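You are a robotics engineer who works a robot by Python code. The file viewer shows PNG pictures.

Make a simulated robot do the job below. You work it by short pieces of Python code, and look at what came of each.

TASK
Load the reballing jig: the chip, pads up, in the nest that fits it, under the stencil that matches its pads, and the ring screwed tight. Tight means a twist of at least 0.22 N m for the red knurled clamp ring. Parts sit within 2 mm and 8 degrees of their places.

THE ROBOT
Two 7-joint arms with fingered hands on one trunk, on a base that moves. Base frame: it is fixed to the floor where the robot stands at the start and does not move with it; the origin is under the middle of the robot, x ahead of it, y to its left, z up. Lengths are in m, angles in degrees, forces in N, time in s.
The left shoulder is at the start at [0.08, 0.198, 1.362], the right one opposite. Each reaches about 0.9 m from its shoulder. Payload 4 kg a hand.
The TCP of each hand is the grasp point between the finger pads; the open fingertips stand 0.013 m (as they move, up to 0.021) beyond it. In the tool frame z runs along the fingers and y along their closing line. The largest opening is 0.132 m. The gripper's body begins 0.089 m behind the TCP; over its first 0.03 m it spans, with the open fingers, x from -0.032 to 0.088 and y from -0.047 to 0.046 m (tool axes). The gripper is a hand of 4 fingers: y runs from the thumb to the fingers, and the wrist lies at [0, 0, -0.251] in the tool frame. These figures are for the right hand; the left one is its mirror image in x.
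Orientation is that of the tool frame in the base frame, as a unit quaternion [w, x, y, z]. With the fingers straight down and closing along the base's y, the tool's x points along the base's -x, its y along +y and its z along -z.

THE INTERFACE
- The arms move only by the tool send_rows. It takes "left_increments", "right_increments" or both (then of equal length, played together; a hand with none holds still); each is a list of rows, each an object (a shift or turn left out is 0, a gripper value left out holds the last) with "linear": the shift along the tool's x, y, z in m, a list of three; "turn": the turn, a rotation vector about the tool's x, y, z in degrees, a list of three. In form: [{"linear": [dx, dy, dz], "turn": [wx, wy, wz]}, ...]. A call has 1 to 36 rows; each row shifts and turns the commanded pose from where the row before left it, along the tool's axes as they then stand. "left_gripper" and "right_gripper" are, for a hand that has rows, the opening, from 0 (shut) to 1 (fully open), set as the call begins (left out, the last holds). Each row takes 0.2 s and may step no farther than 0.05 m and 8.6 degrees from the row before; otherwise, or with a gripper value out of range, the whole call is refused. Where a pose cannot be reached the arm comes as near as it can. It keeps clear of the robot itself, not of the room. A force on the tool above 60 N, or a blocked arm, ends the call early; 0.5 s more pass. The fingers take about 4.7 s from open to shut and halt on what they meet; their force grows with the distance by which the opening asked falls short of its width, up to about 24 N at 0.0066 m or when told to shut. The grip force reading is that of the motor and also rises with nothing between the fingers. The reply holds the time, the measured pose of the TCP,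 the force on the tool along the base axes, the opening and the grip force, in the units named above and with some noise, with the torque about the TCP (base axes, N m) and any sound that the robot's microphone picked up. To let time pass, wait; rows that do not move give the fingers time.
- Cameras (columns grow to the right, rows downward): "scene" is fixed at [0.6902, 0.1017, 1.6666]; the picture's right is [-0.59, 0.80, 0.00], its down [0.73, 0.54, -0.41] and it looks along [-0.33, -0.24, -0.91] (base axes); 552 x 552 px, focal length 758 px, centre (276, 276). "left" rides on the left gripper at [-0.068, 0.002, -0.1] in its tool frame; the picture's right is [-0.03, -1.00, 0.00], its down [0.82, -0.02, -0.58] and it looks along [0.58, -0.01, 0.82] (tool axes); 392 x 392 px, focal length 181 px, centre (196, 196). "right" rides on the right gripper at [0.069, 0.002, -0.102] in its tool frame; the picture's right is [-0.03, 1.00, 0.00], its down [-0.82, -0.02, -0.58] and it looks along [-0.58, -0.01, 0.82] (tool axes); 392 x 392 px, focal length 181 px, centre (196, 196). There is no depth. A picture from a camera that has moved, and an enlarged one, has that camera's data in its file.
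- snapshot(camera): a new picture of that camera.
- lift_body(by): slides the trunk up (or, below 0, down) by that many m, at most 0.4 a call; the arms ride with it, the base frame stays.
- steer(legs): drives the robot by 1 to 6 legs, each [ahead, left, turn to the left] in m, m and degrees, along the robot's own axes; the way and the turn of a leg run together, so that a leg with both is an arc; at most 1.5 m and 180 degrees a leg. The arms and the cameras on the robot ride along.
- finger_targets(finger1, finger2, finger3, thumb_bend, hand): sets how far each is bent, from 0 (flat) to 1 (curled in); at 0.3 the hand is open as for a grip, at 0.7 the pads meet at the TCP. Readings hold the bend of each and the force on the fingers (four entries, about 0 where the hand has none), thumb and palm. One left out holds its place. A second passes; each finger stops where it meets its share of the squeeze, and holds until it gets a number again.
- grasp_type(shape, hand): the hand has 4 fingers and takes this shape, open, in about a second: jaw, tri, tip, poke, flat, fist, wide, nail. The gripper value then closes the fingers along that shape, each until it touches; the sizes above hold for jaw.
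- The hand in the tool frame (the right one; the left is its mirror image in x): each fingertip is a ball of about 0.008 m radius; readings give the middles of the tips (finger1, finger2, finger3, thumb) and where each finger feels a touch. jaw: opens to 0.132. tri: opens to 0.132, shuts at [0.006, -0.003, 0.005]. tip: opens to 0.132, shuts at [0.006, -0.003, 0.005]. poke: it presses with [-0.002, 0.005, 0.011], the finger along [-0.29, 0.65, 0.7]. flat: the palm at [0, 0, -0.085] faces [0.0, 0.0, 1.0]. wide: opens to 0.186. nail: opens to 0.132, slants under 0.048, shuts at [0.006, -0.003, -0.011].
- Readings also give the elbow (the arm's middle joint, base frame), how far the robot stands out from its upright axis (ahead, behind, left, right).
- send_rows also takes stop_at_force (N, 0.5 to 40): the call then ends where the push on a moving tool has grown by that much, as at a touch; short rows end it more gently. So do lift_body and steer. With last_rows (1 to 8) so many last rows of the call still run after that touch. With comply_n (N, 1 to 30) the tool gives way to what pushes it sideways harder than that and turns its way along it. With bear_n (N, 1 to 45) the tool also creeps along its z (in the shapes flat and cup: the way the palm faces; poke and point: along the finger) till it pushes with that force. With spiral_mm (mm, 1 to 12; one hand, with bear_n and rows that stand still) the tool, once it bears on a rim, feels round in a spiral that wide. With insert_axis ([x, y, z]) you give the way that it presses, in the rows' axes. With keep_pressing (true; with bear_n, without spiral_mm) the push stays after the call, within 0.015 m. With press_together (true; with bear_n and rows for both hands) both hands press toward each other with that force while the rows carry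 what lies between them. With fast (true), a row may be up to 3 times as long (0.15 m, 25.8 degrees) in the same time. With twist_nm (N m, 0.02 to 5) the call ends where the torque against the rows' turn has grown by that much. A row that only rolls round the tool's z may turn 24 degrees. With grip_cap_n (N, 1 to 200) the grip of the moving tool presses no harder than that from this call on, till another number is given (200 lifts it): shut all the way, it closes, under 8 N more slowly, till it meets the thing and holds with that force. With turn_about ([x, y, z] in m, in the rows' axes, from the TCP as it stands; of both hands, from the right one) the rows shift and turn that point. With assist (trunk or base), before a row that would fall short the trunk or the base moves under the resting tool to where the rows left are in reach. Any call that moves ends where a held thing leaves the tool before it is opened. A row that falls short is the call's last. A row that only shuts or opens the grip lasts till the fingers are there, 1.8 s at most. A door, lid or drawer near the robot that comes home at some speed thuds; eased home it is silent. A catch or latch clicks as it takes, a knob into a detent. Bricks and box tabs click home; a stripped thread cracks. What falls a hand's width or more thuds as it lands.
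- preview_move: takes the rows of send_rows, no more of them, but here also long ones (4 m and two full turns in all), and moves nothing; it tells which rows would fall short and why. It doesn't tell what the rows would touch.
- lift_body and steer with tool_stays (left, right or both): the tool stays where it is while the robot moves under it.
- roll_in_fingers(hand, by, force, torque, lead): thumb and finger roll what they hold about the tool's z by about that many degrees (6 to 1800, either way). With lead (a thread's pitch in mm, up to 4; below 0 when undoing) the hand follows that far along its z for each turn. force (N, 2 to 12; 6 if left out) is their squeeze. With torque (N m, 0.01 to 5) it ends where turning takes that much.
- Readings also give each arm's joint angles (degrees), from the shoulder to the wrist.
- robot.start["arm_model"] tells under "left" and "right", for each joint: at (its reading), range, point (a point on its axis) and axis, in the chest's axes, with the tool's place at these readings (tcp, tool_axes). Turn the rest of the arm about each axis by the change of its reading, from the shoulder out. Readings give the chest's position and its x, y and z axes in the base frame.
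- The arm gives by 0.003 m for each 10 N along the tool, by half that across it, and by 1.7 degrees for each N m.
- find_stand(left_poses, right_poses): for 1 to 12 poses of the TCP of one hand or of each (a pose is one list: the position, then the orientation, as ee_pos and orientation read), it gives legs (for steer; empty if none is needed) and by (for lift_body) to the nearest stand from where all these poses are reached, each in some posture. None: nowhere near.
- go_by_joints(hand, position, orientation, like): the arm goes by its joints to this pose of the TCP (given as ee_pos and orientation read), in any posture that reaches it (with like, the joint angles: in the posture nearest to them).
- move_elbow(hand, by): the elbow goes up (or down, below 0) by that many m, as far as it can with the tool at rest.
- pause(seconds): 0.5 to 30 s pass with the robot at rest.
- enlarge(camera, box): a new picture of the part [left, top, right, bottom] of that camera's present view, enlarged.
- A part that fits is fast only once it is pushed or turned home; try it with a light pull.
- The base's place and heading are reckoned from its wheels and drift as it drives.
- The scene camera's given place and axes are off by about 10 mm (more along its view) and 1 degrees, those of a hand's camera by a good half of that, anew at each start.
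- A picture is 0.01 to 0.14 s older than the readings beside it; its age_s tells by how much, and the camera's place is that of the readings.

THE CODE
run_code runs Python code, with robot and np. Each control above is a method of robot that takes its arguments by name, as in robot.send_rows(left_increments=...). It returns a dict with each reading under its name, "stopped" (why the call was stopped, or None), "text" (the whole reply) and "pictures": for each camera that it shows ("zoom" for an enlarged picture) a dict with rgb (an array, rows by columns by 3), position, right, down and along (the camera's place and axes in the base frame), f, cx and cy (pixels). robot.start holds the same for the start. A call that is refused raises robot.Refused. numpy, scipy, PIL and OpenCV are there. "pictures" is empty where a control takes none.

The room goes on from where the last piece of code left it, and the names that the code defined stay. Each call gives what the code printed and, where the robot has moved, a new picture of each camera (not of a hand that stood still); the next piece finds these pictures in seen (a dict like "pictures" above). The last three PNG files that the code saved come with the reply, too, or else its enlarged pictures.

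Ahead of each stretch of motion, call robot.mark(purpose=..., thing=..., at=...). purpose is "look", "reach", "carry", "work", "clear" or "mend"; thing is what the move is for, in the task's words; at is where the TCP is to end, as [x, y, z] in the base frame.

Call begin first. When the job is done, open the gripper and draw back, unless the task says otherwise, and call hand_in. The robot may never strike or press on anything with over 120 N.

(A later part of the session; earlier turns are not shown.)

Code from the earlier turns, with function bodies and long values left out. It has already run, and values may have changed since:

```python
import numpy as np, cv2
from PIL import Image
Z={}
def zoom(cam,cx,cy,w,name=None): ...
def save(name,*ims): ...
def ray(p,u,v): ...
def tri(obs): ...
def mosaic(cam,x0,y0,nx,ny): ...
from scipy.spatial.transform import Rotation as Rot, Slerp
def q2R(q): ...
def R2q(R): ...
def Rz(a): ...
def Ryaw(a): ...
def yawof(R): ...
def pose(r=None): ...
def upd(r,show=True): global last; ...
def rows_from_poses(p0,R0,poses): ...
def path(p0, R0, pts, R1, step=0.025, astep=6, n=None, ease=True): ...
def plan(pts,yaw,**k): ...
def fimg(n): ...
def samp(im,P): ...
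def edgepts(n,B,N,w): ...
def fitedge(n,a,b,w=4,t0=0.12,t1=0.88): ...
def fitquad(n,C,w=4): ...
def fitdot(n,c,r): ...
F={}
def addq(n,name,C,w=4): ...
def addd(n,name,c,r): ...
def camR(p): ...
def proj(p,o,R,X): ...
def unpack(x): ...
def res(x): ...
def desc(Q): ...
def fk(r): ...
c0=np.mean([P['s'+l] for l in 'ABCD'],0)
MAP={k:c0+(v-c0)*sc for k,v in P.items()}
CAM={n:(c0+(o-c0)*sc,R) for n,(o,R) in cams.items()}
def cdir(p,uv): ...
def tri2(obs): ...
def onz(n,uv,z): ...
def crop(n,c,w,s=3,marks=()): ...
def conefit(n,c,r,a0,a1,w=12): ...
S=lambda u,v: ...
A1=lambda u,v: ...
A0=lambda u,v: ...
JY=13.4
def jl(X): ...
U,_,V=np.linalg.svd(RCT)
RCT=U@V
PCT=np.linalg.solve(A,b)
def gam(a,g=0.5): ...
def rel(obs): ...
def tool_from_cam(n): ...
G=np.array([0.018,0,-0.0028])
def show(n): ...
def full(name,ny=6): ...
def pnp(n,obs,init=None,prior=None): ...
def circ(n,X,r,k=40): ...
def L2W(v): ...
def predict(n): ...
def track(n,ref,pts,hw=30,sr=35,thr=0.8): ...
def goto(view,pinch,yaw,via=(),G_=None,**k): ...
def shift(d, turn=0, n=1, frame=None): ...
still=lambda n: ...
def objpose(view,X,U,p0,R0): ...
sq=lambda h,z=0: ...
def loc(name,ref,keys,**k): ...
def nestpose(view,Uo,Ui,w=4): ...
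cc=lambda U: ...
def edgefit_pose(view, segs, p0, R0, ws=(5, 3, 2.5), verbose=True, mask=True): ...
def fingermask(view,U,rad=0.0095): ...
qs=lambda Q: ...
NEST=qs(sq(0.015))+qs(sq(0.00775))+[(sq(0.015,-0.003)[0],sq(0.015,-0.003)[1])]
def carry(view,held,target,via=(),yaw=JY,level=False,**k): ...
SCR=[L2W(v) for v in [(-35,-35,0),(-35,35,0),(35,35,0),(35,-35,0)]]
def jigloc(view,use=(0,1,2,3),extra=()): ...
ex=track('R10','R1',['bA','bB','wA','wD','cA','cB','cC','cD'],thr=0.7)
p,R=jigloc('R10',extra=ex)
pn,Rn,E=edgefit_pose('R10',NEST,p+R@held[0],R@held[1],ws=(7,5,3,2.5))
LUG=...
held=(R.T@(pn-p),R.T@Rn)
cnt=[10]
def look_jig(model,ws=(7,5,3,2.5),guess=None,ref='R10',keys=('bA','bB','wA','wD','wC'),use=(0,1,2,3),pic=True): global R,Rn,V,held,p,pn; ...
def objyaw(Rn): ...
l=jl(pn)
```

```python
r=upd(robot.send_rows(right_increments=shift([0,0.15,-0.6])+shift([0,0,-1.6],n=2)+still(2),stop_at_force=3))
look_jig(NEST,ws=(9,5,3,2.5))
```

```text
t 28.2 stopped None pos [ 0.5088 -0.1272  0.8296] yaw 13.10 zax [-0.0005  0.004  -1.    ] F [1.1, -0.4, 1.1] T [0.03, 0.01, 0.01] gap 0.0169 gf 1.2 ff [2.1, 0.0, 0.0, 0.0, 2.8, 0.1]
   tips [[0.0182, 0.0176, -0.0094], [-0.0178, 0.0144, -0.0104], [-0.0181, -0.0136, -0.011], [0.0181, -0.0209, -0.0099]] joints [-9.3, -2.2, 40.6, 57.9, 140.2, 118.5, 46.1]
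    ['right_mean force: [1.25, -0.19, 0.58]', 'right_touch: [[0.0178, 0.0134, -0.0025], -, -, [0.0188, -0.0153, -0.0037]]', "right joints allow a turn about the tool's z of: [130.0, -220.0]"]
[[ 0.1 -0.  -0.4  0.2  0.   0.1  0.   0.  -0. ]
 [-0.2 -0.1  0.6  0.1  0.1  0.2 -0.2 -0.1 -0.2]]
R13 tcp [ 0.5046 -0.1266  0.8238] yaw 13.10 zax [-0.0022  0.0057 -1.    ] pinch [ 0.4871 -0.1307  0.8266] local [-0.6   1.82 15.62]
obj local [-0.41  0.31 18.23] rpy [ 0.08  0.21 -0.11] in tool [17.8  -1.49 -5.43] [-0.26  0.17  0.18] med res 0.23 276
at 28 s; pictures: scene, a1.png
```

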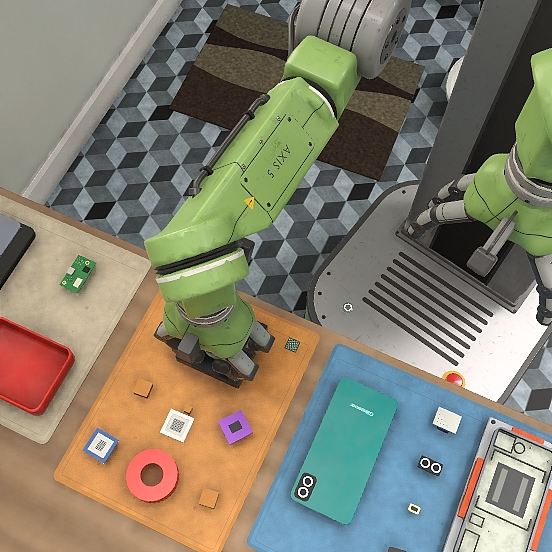

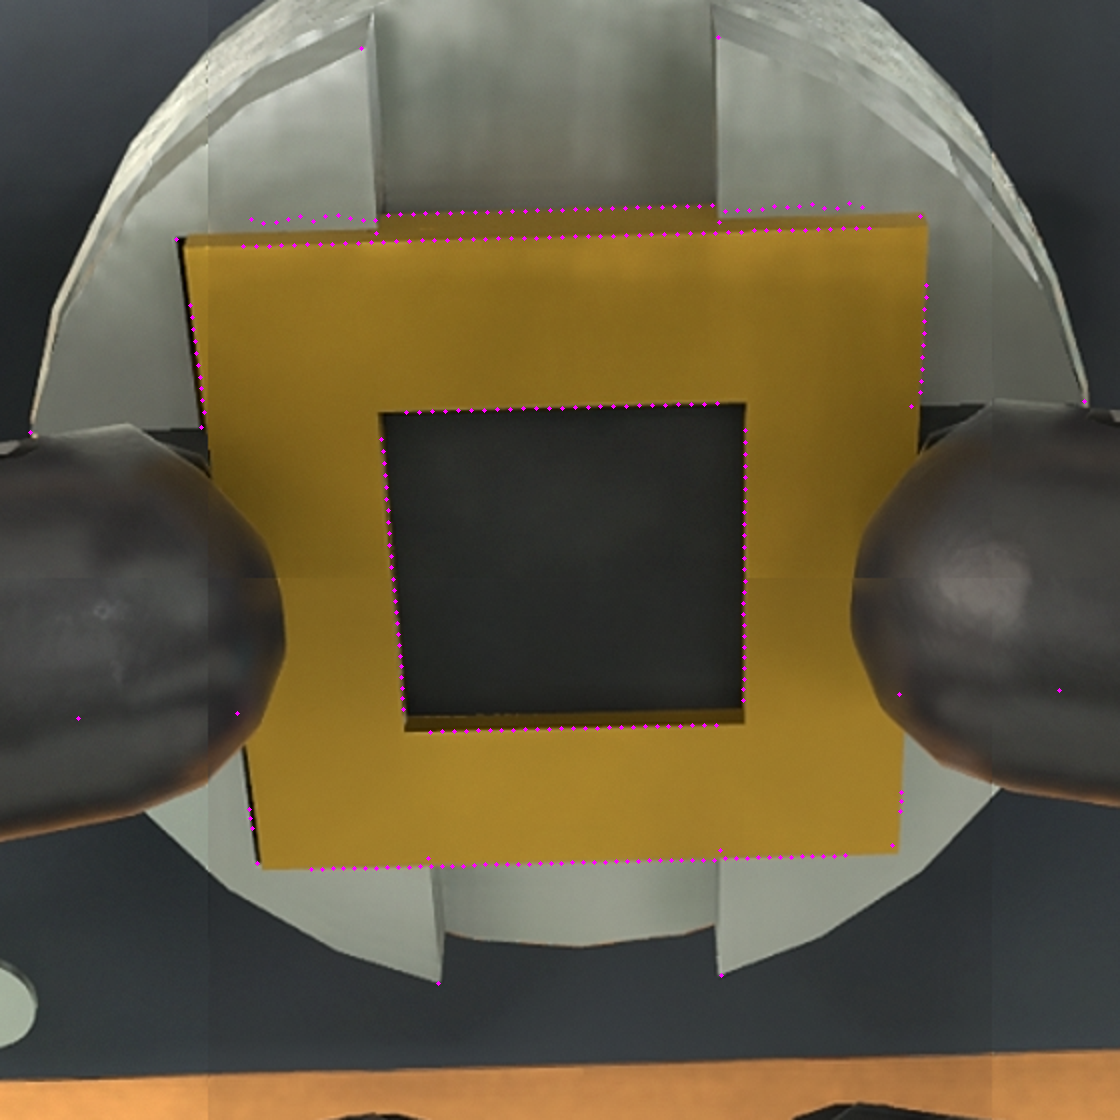

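```python
r=upd(robot.send_rows(right_increments=shift([0.7,-0.3,-0.8])+shift([0,0,-1.8],n=2)+still(2),stop_at_force=3))
look_jig(NEST,ws=(9,5,3,2.5))
```

```text
t 29.4 stopped None pos [ 0.5092 -0.1276  0.8293] yaw 13.10 zax [-0.0024  0.0037 -1.    ] F [0.0, -0.9, 0.7] T [0.03, 0.02, -0.01] gap 0.0169 gf 0.3 ff [2.3, 0.0, 0.0, 0.0, 2.8, 0.0]
   tips [[0.0182, 0.0176, -0.0094], [-0.0178, 0.0144, -0.0104], [-0.0181, -0.0136, -0.011], [0.0181, -0.0209, -0.0099]] joints [-9.2, -2.0, 40.2, 57.7, 140.5, 118.1, 46.4]
    ['right_mean force: [0.42, 0.15, 0.11]', 'right_touch: [[0.0181, 0.0144, -0.0033], -, -, [0.0194, -0.0171, -0.0026]]', "right joints allow a turn about the tool's z of: [130.0, -230.0]"]
[[ 0.  -0.1 -0.4  0.3  0.1  0.1  0.  -0.   0. ]
 [-0.3 -0.   0.5  0.2  0.1  0.2 -0.2 -0.2 -0.2]]
R14 tcp [ 0.5049 -0.1266  0.8218] yaw 13.07 zax [-0.0026  0.0051 -1.    ] pinch [ 0.4874 -0.1307  0.8246] local [-0.32  1.73 13.64]
obj local [-0.46  0.24 16.85] rpy [0.33 0.72 0.05] in tool [18.14 -1.47 -6.02] [0.01 0.64 0.38] med res 0.27 275
at 29 s; pictures: scene, a1.png
```

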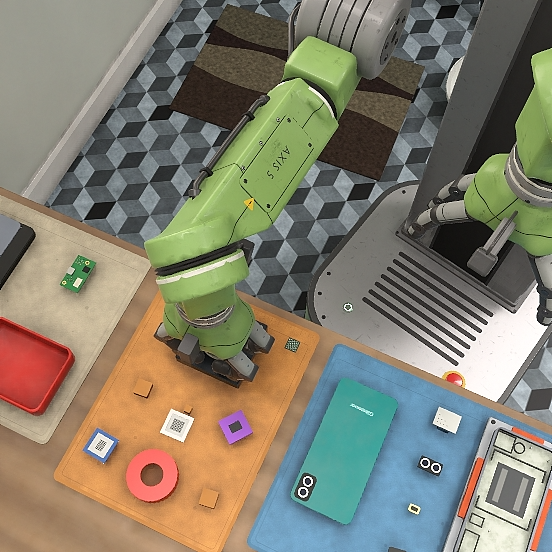

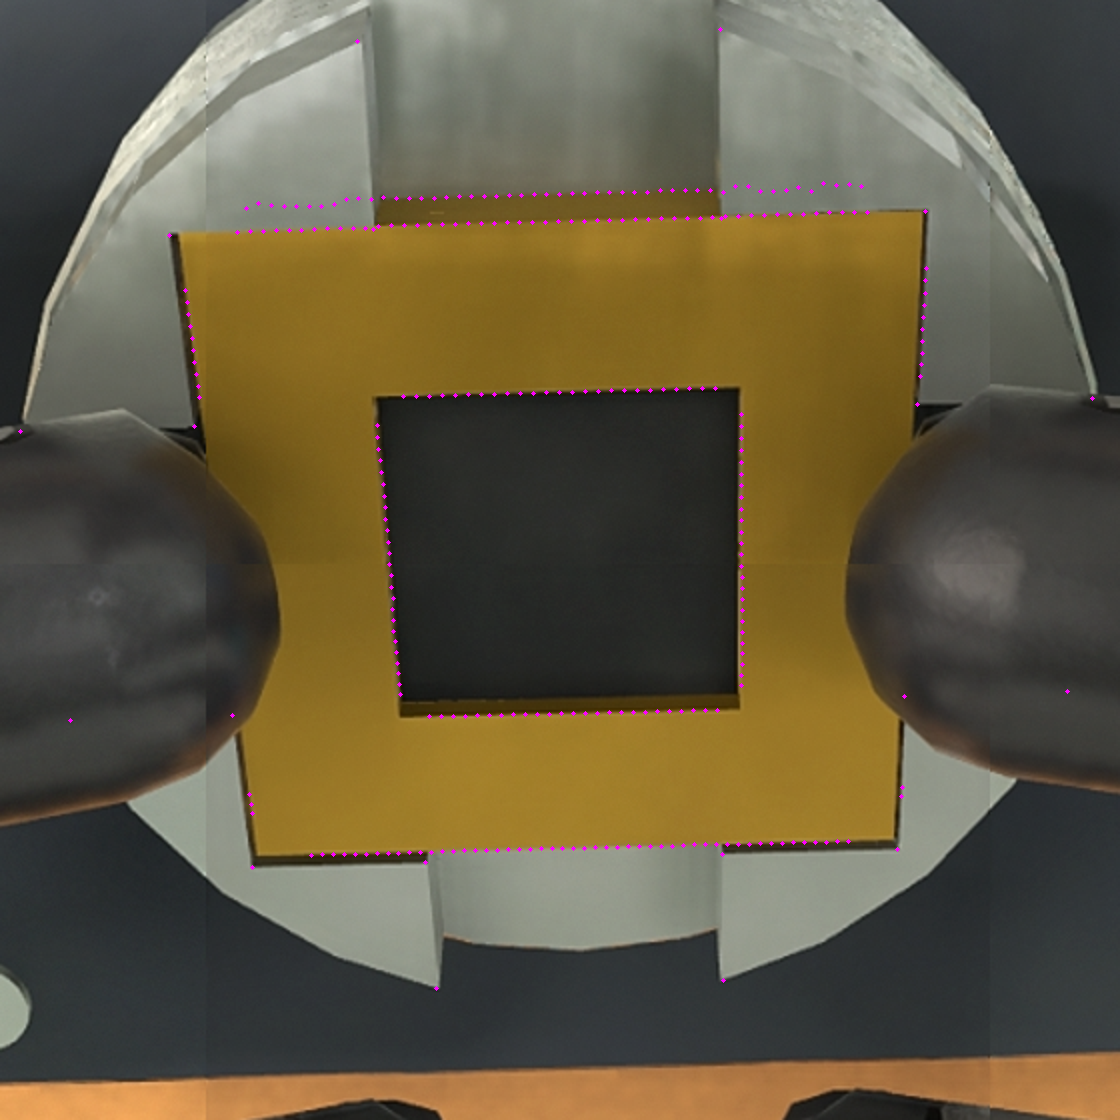

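```python
r=upd(robot.send_rows(right_increments=shift([0.3,-0.2,-1.7],n=2)+still(1),stop_at_force=3))
robot.mark(purpose='clear',thing='yellow nest',at=[0.509,-0.127,0.85])
r=upd(robot.send_rows(right_increments=still(3),right_gripper=0.029/0.132))
look_jig(NEST,ws=(9,5,3,2.5),guess=(L2W([0,0,14.8]),Rz(JY)))
```

```text
t 30.8 stopped stopped in row 3 (right hand): the force on the tool changed by as much as was asked; the commanded pose now lies on the row's line, as far along as the tool got pos [ 0.5086 -0.1273  0.829 ] yaw 13.10 zax [-0.0024  0.0037 -1.    ] F [0.2, 0.8, -0.1] T [-0.02, -0.01, 0.01] gap 0.017 gf 0.9 ff [2.8, 0.0, 0.1, 0.0, 2.6, 0.0]
   tips [[0.0185, 0.0192, -0.0101], [-0.0178, 0.0144, -0.0104], [-0.0181, -0.0136, -0.011], [0.0181, -0.0209, -0.0099]] joints [-9.2, -1.8, 40.0, 57.6, 140.6, 118.0, 46.4]
    ['right_touch: [[0.0188, 0.014, -0.0028], -, -, [0.0193, -0.0168, -0.0026]]', "right joints allow a turn about the tool's z of: [130.0, -220.0]", "stopped in row 3 (right hand): the force on the tool changed by as much as was asked; the commanded pose now lies on the row's line, as far along as the tool got"]
t 32.4 stopped None pos [ 0.5086 -0.1275  0.829 ] yaw 13.10 zax [-0.0005  0.004  -1.    ] F [0.1, 0.6, -0.3] T [-0.02, 0.01, -0.03] gap 0.0289 gf 0.2 ff [0.0, 0.0, 0.0, 0.0, 0.2, 0.1]
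   tips [[0.0186, 0.0237, -0.0113], [-0.0179, 0.0216, -0.0108], [-0.0183, -0.0213, -0.0112], [0.0177, -0.0235, -0.0112]] joints [-9.1, -1.8, 40.0, 57.6, 140.6, 117.9, 46.4]
    ['right_mean force: [0.38, 0.16, 0.12]', "right joints allow a turn about the tool's z of: [130.0, -220.0]"]
[[ 0.  -0.1 -0.3  0.4  0.1  0.1 -0.  -0.  -0. ]
 [-0.3 -0.   0.5  0.2  0.1  0.2 -0.2 -0.1 -0.2]]
R15 tcp [ 0.5054 -0.1273  0.8212] yaw 13.07 zax [-0.0023  0.0052 -1.    ] pinch [ 0.4879 -0.1314  0.824 ] local [ 0.01  0.95 13.06]
obj local [ 0.09 -0.26 15.65] rpy [-0.13  0.22 -0.11] in tool [17.92 -1.2  -5.41] [-0.45  0.16  0.22] med res 0.42 328
at 32 s; pictures: scene, right, a1.png
```

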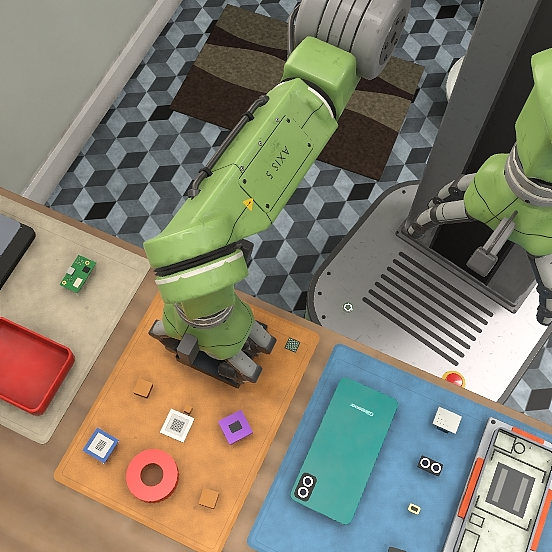

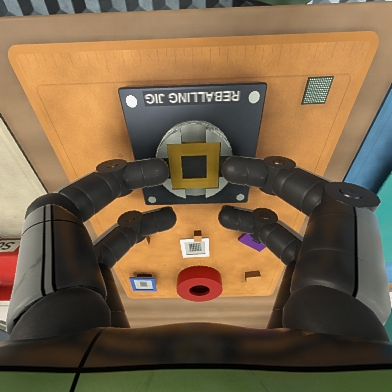

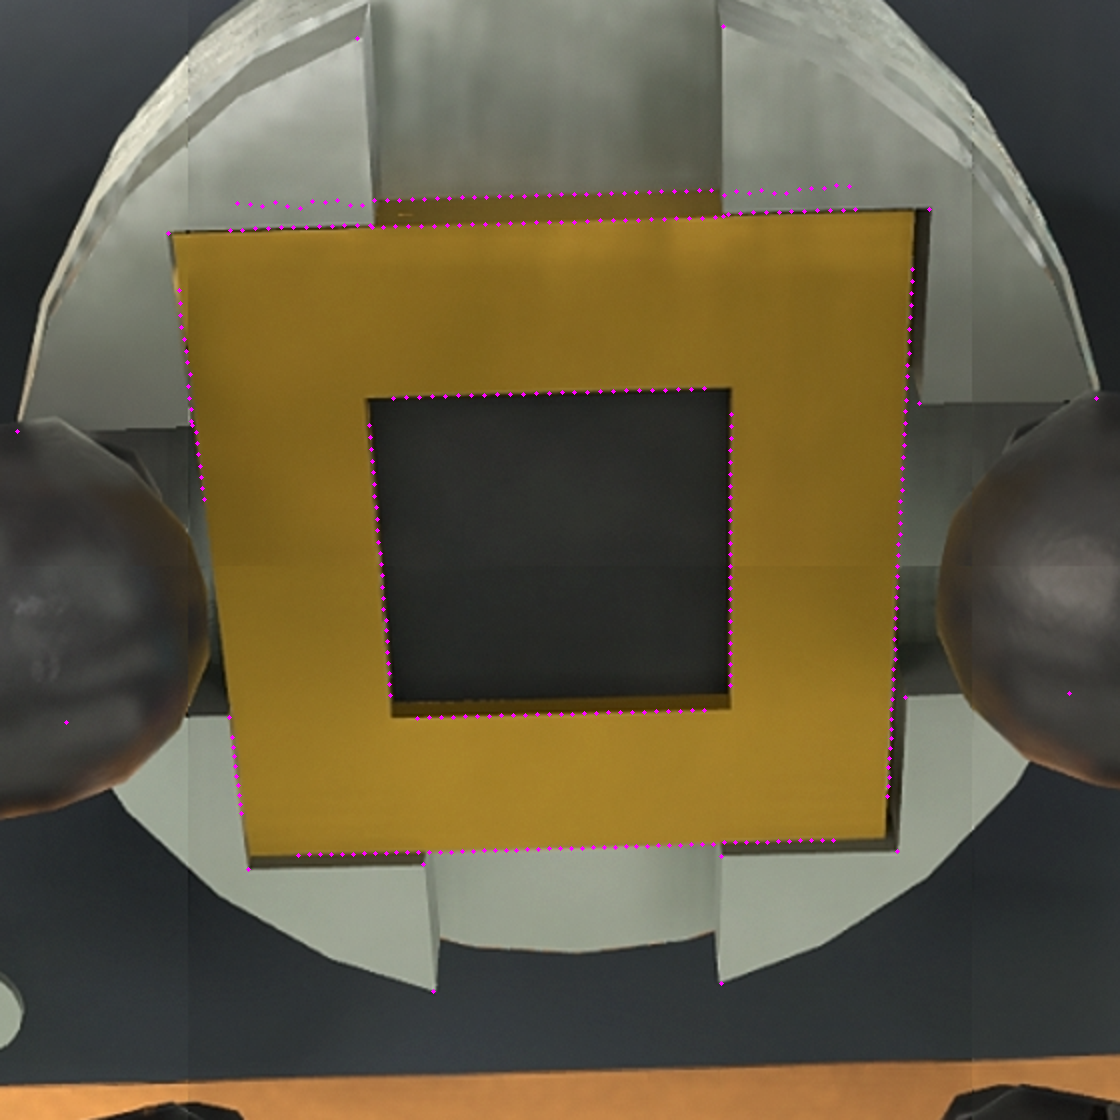

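```python
Z['Sb']=robot.start['pictures']['scene'];CAM['Sb']=CAM['S0']
for nm,uv,z in [('mat corner',(319,336),-14.7),('mat edge',(290,400),-14.7),('blue corner',(337,346),-14.7),('blue edge',(310,400),-14.7),('phone c',(343,379),-7),('phone e',(320,425),-7)]:
    print(nm,jl(onz('Sb',uv,c0[2]+z/1000)))
print('jig corners',jl(onz('S0',np.array([(882,172),(1247,332),(1068,698),(692,522)]),c0[2]-0.001)))
print('purple',jl(onz('S0',np.array([F['S0']['p'+l] for l in 'ABCD']),MAP['pA'][2])))
print('cube',jl(onz('S0',np.array([(757,805),(797,821),(778,859),(739,843)]),MAP['cubetop'][2])))
Cc=np.mean([MAP['c'+l] for l in 'ABCD'],0)
u=proj(Z[V],*CAM[V],Cc);print(u)
save('a1.png',crop(V,u,300,3),crop(V,(2400,700),680,900/680)[:900])
def Rtilt(yaw,t): return Ryaw(yaw)@Rot.from_euler('y',-t,degrees=True).as_matrix()  # t>0 raises the far pair
print(Rtilt(104,2)@[-0.036,0,0])
def flow(view,pinch,R1,up=0.010,h0=0.03,h1=0.05,n=14,G_=None,a0=0.0,a1=0.8):
    p0,R0=tool_from_cam(view); tgt=np.array(pinch)-R1@(G if G_ is None else G_)
    ps=[(p0+[0,0,up*0.35],R0),(p0+[0,0,up],R0)]
    q=path(ps[-1][0],R0,[ps[-1][0]+[0,0,h0],tgt+[0,0,h1],tgt],R0,n=n)
    sl=Slerp([0,1],Rot.from_matrix([R0,R1]))
    for i,(x,_) in enumerate(q):
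        t=np.clip(((i+1)/n-a0)/(a1-a0),0,1); t=0.75*t+0.25*(3*t*t-2*t**3); ps.append((x,sl(t).as_matrix()))
    return ps,rows_from_poses(p0,R0,ps)
ps,rows=flow(V,Cc+[0,0,0.008],Rtilt(104.05,2),h0=0.025,h1=0.065,n=15)
for x,Rr in ps: print(jl(x+Rr@G),round(yawof(Rr)))
print(robot.preview_move(right_increments=rows)['text'])
```

```text
mat corner [-60.45 102.51 -14.7 ]
mat edge [ 28.03 103.35 -14.7 ]
blue corner [-57.87 127.66 -14.7 ]
blue edge [ 18.   124.88 -14.7 ]
phone c [-19.96 150.72  -7.  ]
phone e [ 42.33 147.82  -7.  ]
jig corners [[-41.78 -41.38  -1.  ]
 [-41.77  41.66  -1.  ]
 [ 42.43  42.26  -1.  ]
 [ 41.59 -41.39  -1.  ]]
purple [[ 89.22  39.2   -3.65]
 [ 65.24  57.41  -3.65]
 [ 83.44  81.42  -3.65]
 [107.45  63.21  -3.65]]
cube [[85.98 -4.27 -6.94]
 [85.51  4.27 -6.94]
 [93.75  4.39 -6.94]
 [94.14 -3.94 -6.94]]
[2218.3534  634.6   ]
[-0.0087  0.0349  0.0013]
[ 0.01  0.95 16.56] 13
[ 0.01  0.95 23.06] 13
[-0.55  0.17 27.69] 19
[-2.52  2.11 32.64] 26
[-5.54  6.33 36.75] 34
[-9.17 12.25 39.81] 42
[-13.11  19.46  41.76] 50
[-17.16  27.66  42.47] 59
[-21.16  36.56  41.79] 67
[-24.96  45.77  39.53] 75
[-28.36  54.8   35.5 ] 83
[-31.12  63.01  29.59] 91
[-32.92  69.65  22.02] 98
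[-33.62  74.19  13.6 ] 104
[-35.01  76.65   5.51] 104
[-35.55  77.61  -1.3 ] 104
[-35.66  77.8   -6.2 ] 104
every row is in reach
right fingertips at the last pose, as now bent (base frame): [[0.417, -0.07, 0.819], [0.409, -0.035, 0.821], [0.452, -0.024, 0.821], [0.462, -0.059, 0.819]]
at 32 s; pictures: scene, a1.png
```

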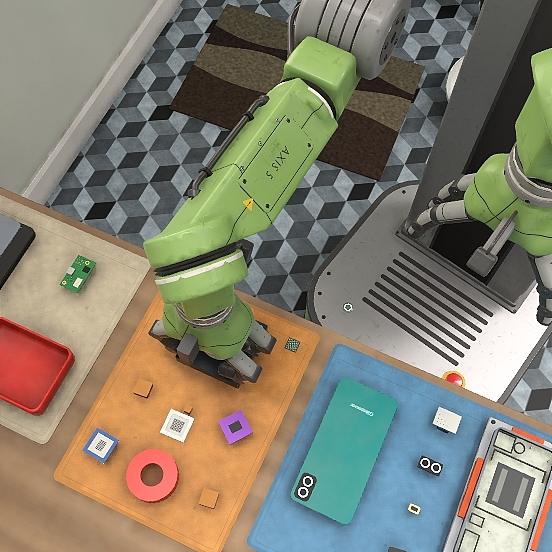

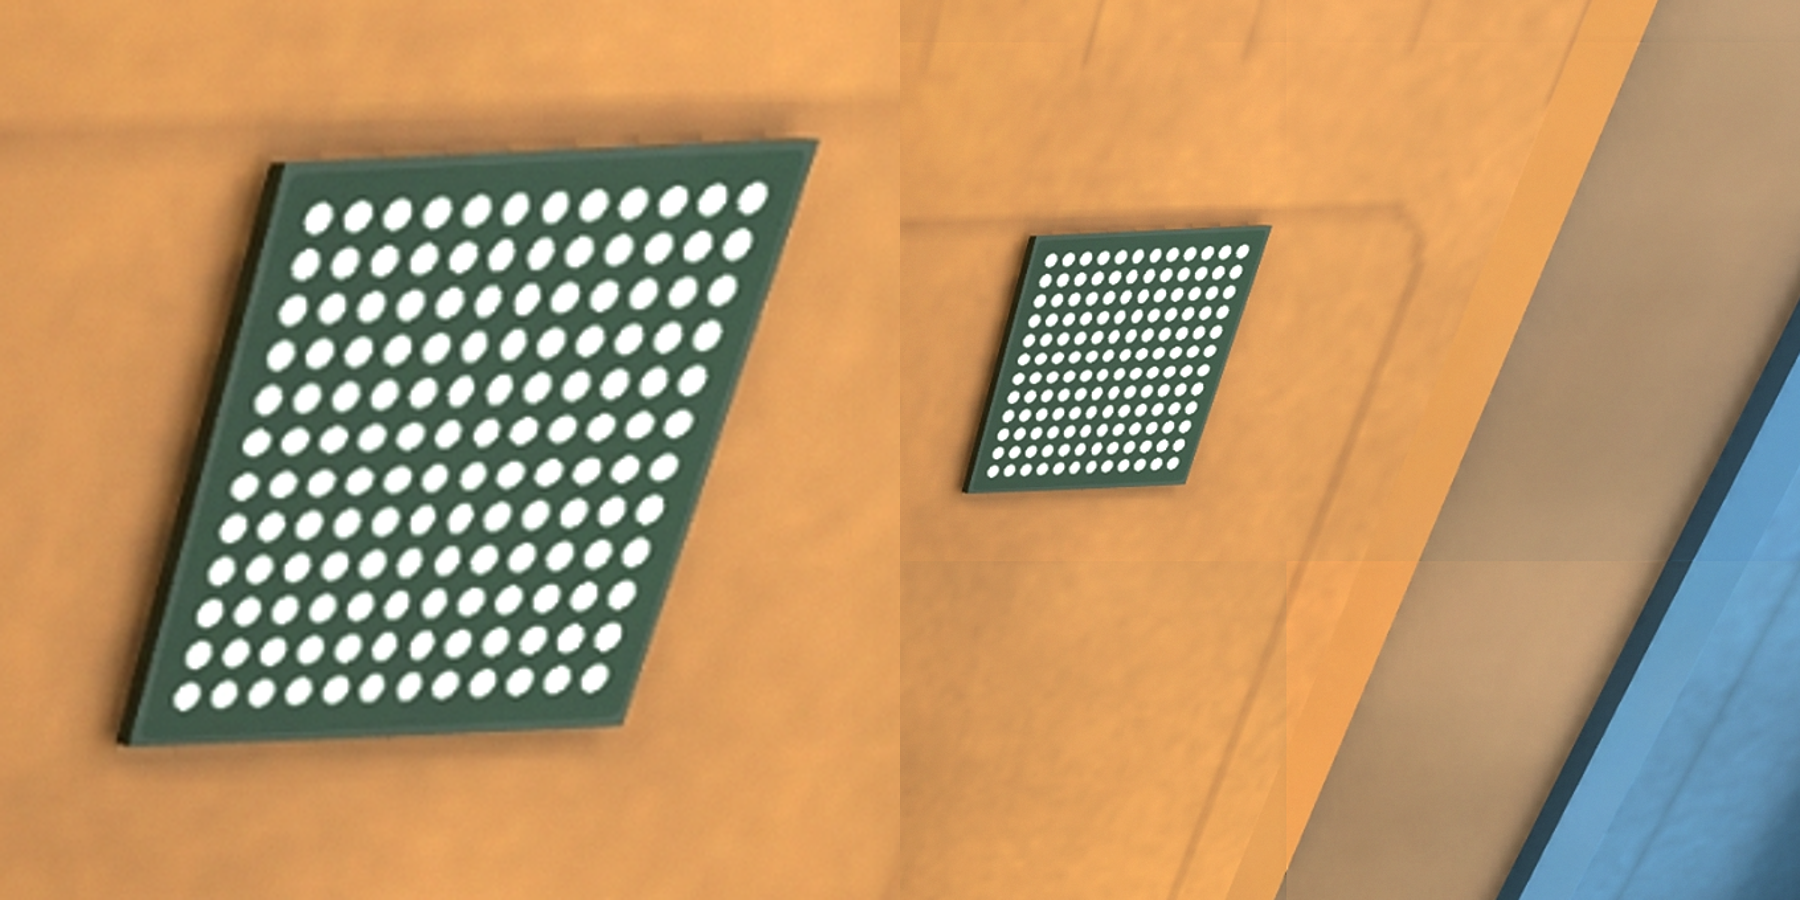

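```python
ps,rows=flow(V,Cc+[0,0,0.007],Ryaw(104.05),h0=0.018,h1=0.06,n=15)
robot.mark(purpose='reach',thing='chip',at=[0.434,-0.047,0.80])
r=upd(robot.send_rows(right_increments=rows+still(2)))
full('R16');CAM['R16']=predict('R16');cnt[0]=16;V='R16';show(V)
Image.fromarray(Z[V]['rgb'][0:1800,470:2270]).resize((1200,1200)).save('a1.png')
Z['S16']=mosaic('scene',176,294,1,1); CAM['S16']=CAM['S0']
save('a2.png',crop('S16',(272,266),300,3,np.vstack([proj(Z['S16'],*CAM['S16'],pn+X@Rn.T) for X in (sq(0.015),sq(0.00775))])))
```

```text
t 36.5 stopped None pos [ 0.4363 -0.0464  0.8087] yaw 104.13 zax [ 0.0003 -0.0028 -1.    ] F [-0.7, 0.2, -0.3] T [0.03, 0.02, 0.0] gap 0.0289 gf 0.1 ff [0.0, 0.0, 0.0, 0.0, 0.1, 0.1]
   tips [[0.0186, 0.0237, -0.0113], [-0.0179, 0.0216, -0.0108], [-0.0183, -0.0213, -0.0112], [0.0177, -0.0235, -0.0112]] joints [-23.2, -15.5, 49.4, 58.7, 142.6, 113.2, -28.1]
    ['right_mean force: [0.07, -0.17, -0.69]', "right joints allow a turn about the tool's z of: [200.0, -150.0]"]
R16 tcp [ 0.4338 -0.0494  0.8025] yaw 104.01 zax [ 0.0042 -0.0034 -1.    ] pinch [ 0.4381 -0.0668  0.8054] local [-33.46  75.25  -5.6 ]
at 37 s; pictures: scene, right, a1.png, a2.png
```

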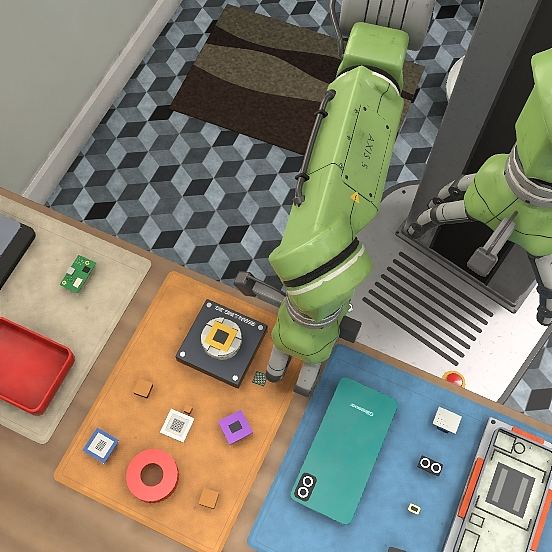

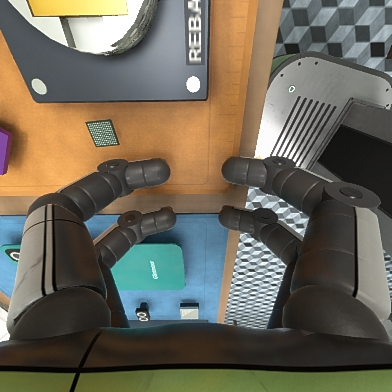

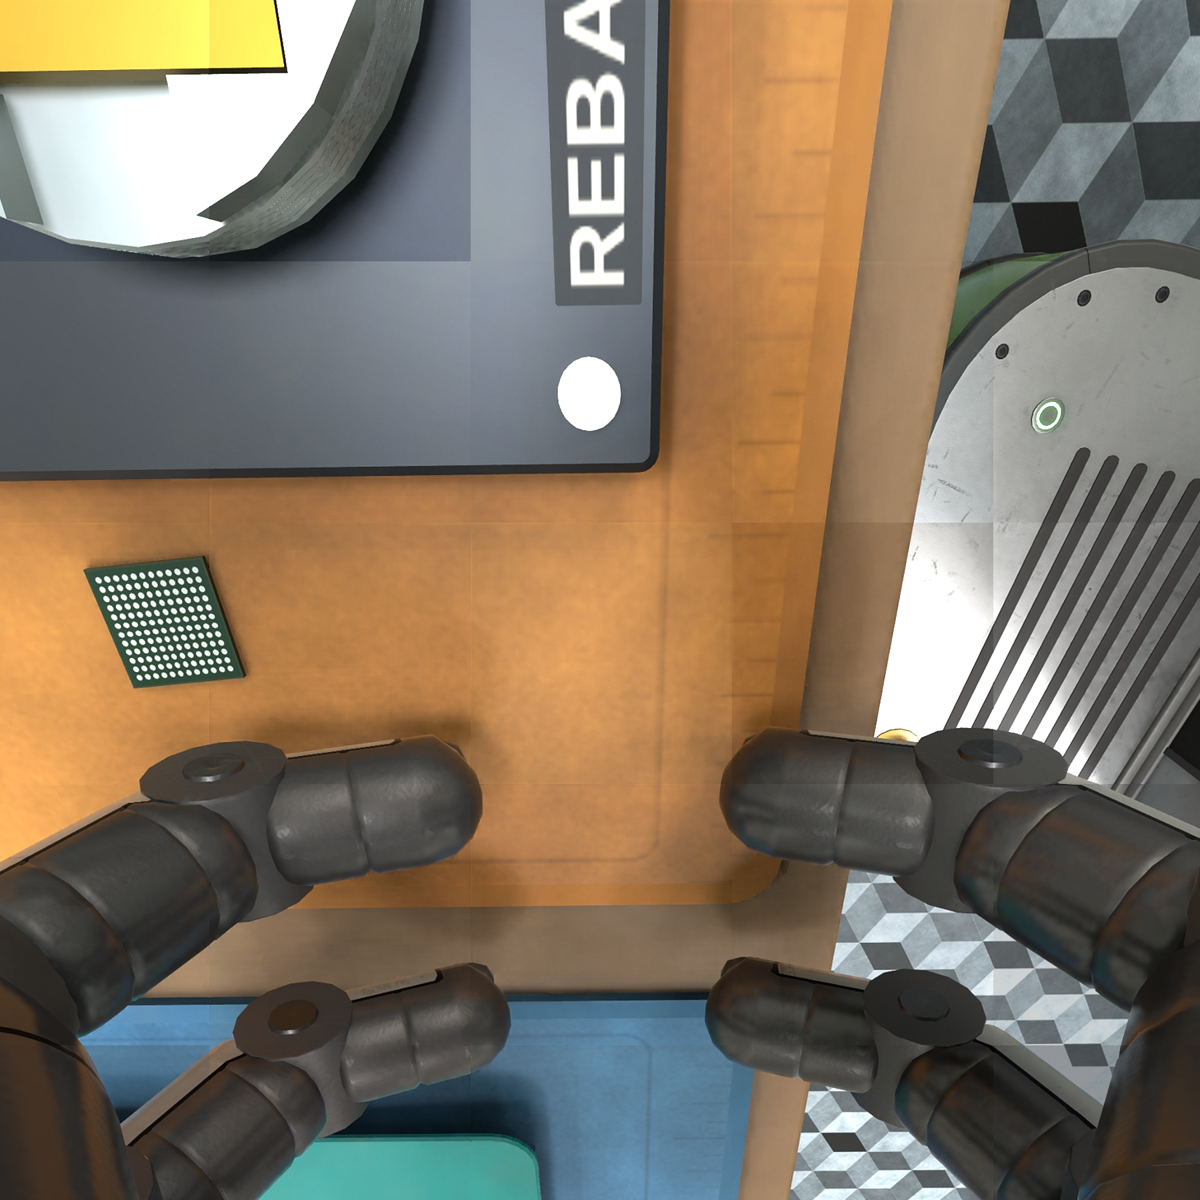

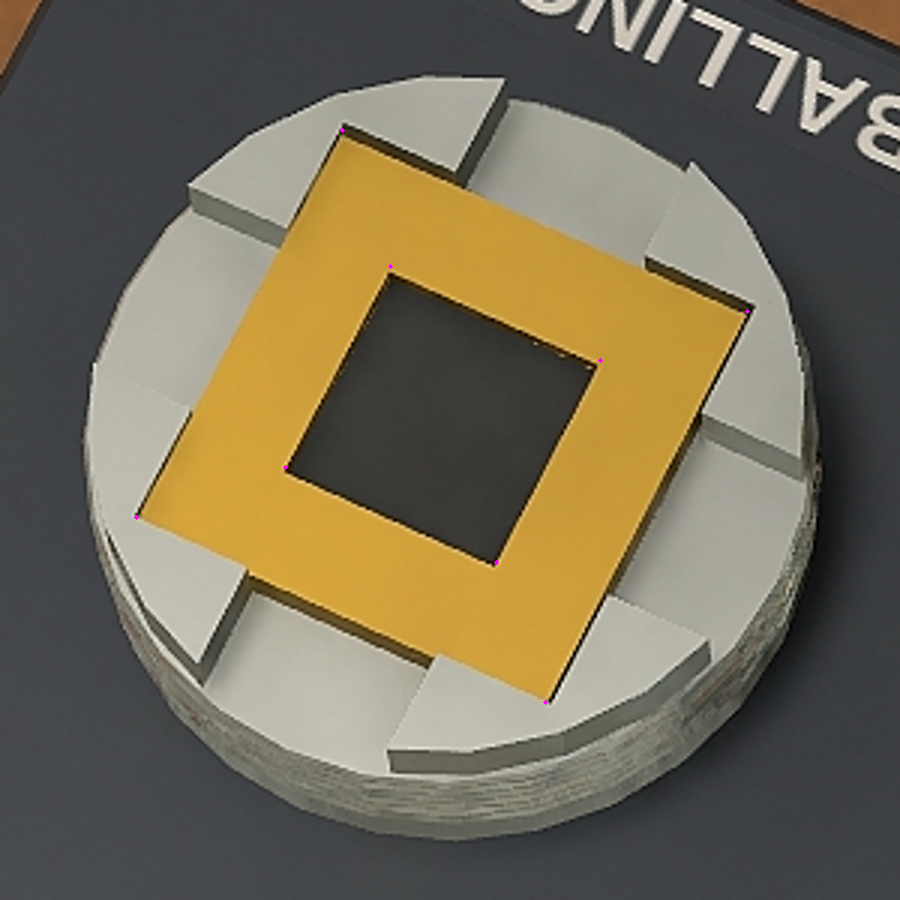

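```python
Z['S17']=mosaic('scene',60,270,3,3); CAM['S17']=CAM['S0']
d=np.abs(cv2.GaussianBlur(Z['S17']['rgb'],(0,0),2).astype(int)-cv2.GaussianBlur(Z['S0']['rgb'],(0,0),2)).max(2)
for g in 'wbp': print(g,(fitquad('S17',[F['S0'][g+l] for l in 'ABCD'],3)-np.array([F['S0'][g+l] for l in 'ABCD'])).round(1).ravel())
def dots(view,c,hw,bright=True,amin=3):
    x0,y0=int(c[0]-hw),int(c[1]-hw); a=Z[view]['rgb'][y0:y0+2*hw,x0:x0+2*hw].astype(np.float32)
    g=cv2.resize(a[...,2],None,fx=4,fy=4,interpolation=cv2.INTER_CUBIC)
    th=0.72*np.percentile(g,99.5)
    n,lab,st,cen=cv2.connectedComponentsWithStats((g>th).astype(np.uint8))
    A=st[1:,4];k=(A>0.4*np.median(A))&(A<2*np.median(A))
    return (cen[1:][k]+0.5)/4+[x0,y0]
u=np.array([(259-60)*6,(378.5-270)*6]);D=dots('S17',u,55);print(len(D))
W=jl(onz('S17',D,c0[2]-0.0141));rc=cv2.minAreaRect(W[:,:2].astype(np.float32));print(rc,W.mean(0))
D0_=dots('S0',(1394,450),55);W0=jl(onz('S0',D0_,c0[2]-0.0141));print(len(D0_),cv2.minAreaRect(W0[:,:2].astype(np.float32)))
D1=dots('R16',(470+165*1.5,622*1.5),125);print(len(D1));W1=jl(onz('R16',D1,c0[2]-0.0141));print(cv2.minAreaRect(W1[:,:2].astype(np.float32)))
save('a1.png',crop('S17',u,200,4,D),crop('R16',(470+165*1.5,622*1.5),400,2,D1))
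Image.fromarray(Z['S17']['rgb']).resize((1104,1104)).save('a2.png')
```

```text
w [-0. -0. -0.  0. -0.  0.  0.  0.]
b [ 0.  0. -0. -0.  0.  0. -0. -0.]
p [ 0.  0. -0.  0. -0. -0. -0.  0.]
139
((19.42586326599121, 60.19365692138672), (12.393498420715332, 12.360072135925293), 4.8717145919799805) [ 19.6311  60.0012 -14.1   ]
144 ((-35.82019805908203, 77.73499298095703), (12.390786170959473, 12.380105972290039), 0.5130784511566162)
144
((23.207130432128906, 57.74299621582031), (12.691301345825195, 12.652688980102539), 4.883505344390869)
at 37 s; pictures: a1.png, a2.png
```

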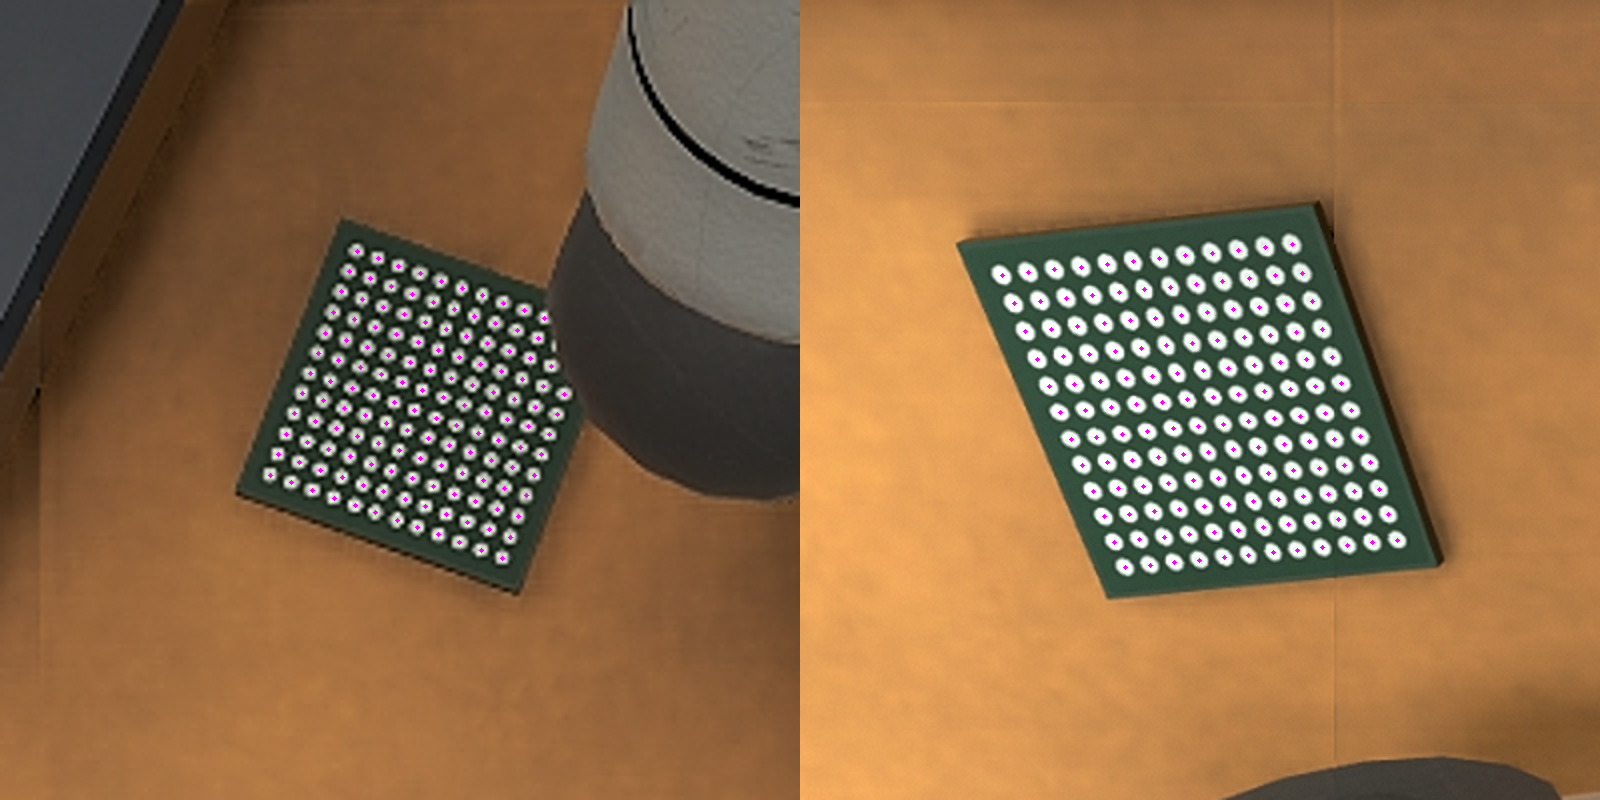

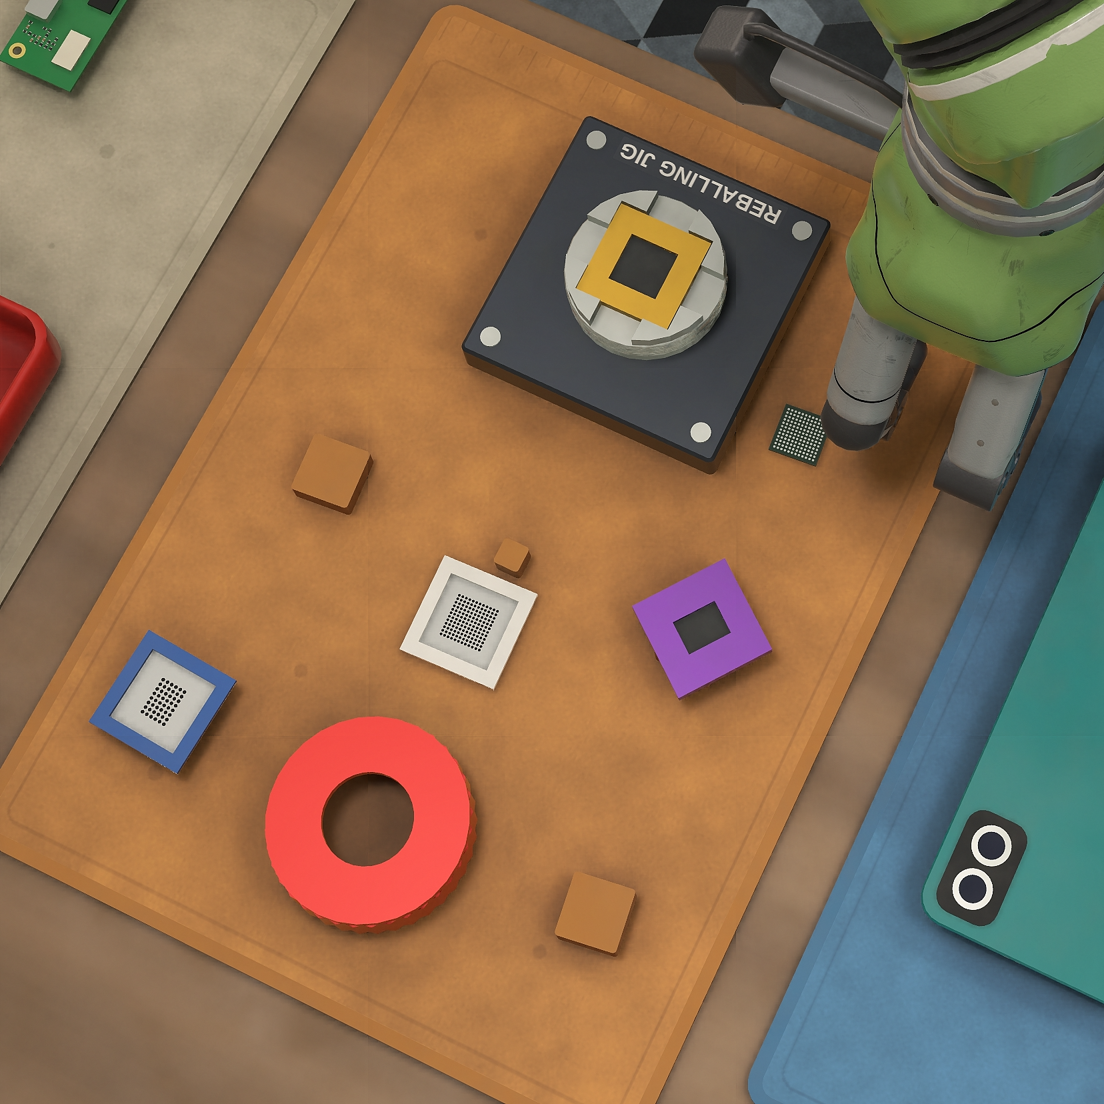

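```python
gi=(np.arange(12)-5.5)*0.001125; GRID=np.array([[a,b,0] for a in gi for b in gi])
Cp=L2W([19.43,60.19,-14.1]);CR=Rz(JY+4.87)
def match(view,X,D,tol=4,pre=True):
    U=proj(Z[view],*CAM[view],X)
    if pre: U=U+D.mean(0)-U.mean(0)
    d=np.linalg.norm(U[:,None]-D[None],axis=-1);j=d.argmin(1);ok=d.min(1)<tol
    return ok,D[j]
ok,Dm=match('R16',Cp+GRID@CR.T,D1,tol=6);print(ok.sum())
CAM['R16']=(CAM['R16'][0]+Rz(JY)@[-0.0025,0.003,-0.002],CAM['R16'][1])
ex=[((Cp+GRID@CR.T)[i],Dm[i]) for i in (0,11,132,143)]+[(L2W([-15.2,15.2,16.5]),np.array([470+287*1.5,72.5*1.5])),(L2W([-7,22.55,16.5]),np.array([470+198*1.5,215.5*1.5]))]
p,R=jigloc('R16',use=(1,2),extra=ex)
print(Z['R16']['position']-CAM['R16'][0])
# better prediction of the camera: offset in the camera's axes plus one in the base frame
A=[];b=[]
for n in ['R2','R3','R6','R9','R10','R12','R15','R16','R16','R16']:
    A.append(np.c_[camR(Z[n]),np.eye(3)]);b.append(CAM[n][0]-Z[n]['position'])
OFF=np.linalg.lstsq(np.vstack(A),np.hstack(b),rcond=0.05)[0];print(OFF)
def predict(n):
    return Z[n]['position']+camR(Z[n])@OFF[:3]+OFF[3:], camR(Z[n])@(camR(Z['R12']).T@CAM['R12'][1])
def intool(view,uv,x):
    d=RCT@cdir(Z[view],uv);return (PCT+d*(x-PCT[0])/d[0])*1000
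print('distal',intool('R2',(1012+980,1131),0.0272),intool('R2',(899+980,1131),0.0262),intool('R2',(1129+980,1155),0.0262),'middle',intool('R2',(1522+980,1352),0.029),intool('R2',(1328+980,1325),0.028))
```

```text
144
[[-2.9 -2.6  1.2  0.4  0.8  0.1  1.2 -0.5]
 [ 1.3  1.4 -0.3 -0.3 -0.3 -0.1  0.1 -1.3]]
R16 tcp [ 0.4305 -0.0471  0.8007] yaw 104.12 zax [-0.0064 -0.0136 -0.9999] pinch [ 0.4349 -0.0645  0.8037] local [-36.    78.28  -7.21]
[ 0.0034 -0.0034  0.0026]
[-0.0013  0.0009  0.0022 -0.0042  0.0012 -0.0013]
distal [ 27.2     45.6627 -19.58  ] [ 26.2     38.4543 -17.0109] [ 26.2     53.397  -21.9002] middle [ 29.      58.9194 -51.3578] [ 28.      51.9381 -47.0164]
at 37 s; pictures: none, as the robot has not moved
```

```python
import io,contextlib
uC=proj(Z['S17'],*CAM['S17'],Cp)
for z in [-14.1,-13.7,-13.3,-12.9]:
    C_=onz('S17',uC,c0[2]+z/1000)
    ex=[((C_+GRID@CR.T)[i],Dm[i]) for i in (0,11,132,143)]+[(L2W([-15.2,15.2,16.5]),np.array([470+287*1.5,72.5*1.5])),(L2W([-7,22.55,16.5]),np.array([470+198*1.5,215.5*1.5]))]
    print(jl(C_));jigloc('R16',use=(1,2),extra=ex)
```

```text
[ 19.43  60.19 -14.1 ]
[[-2.9 -2.6  1.2  0.4  0.8  0.1  1.2 -0.5]
 [ 1.4  1.4 -0.3 -0.3 -0.3 -0.1  0.1 -1.3]]
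R16 tcp [ 0.4305 -0.0471  0.8007] yaw 104.12 zax [-0.0065 -0.0136 -0.9999] pinch [ 0.4349 -0.0645  0.8037] local [-36.    78.28  -7.21]
[ 19.54  60.24 -13.7 ]
[[-0.7 -0.4  0.5  0.3  0.1 -0.   0.9 -0.6]
 [ 0.5  0.8 -0.3 -0.1 -0.3 -0.1 -0.1 -0.4]]
R16 tcp [ 0.4307 -0.0469  0.8008] yaw 104.10 zax [-0.0038 -0.0064 -1.    ] pinch [ 0.4351 -0.0643  0.8037] local [-35.8   78.39  -7.22]
[ 19.64  60.3  -13.3 ]
[[ 0.8  2.1 -0.4 -0.2 -0.8 -0.4  0.3 -0.7]
 [-0.5  0.2 -0.1  0.2 -0.2  0.1 -0.1  0.3]]
R16 tcp [ 0.4309 -0.0467  0.801 ] yaw 104.07 zax [-0.0013 -0.0006 -1.    ] pinch [ 0.4352 -0.0642  0.8038] local [-35.66  78.49  -7.15]
[ 19.75  60.35 -12.9 ]
[[ 1.6  6.4 -0.7 -0.2 -0.9 -0.2 -0.  -0.4]
 [-1.7 -0.5  0.1  0.4 -0.   0.2  0.1  0.6]]
R16 tcp [ 0.431  -0.0466  0.8012] yaw 104.03 zax [ 0.0023  0.003  -1.    ] pinch [ 0.4353 -0.0641  0.8039] local [-35.54  78.57  -7.01]
at 37 s; pictures: none, as the robot has not moved
```

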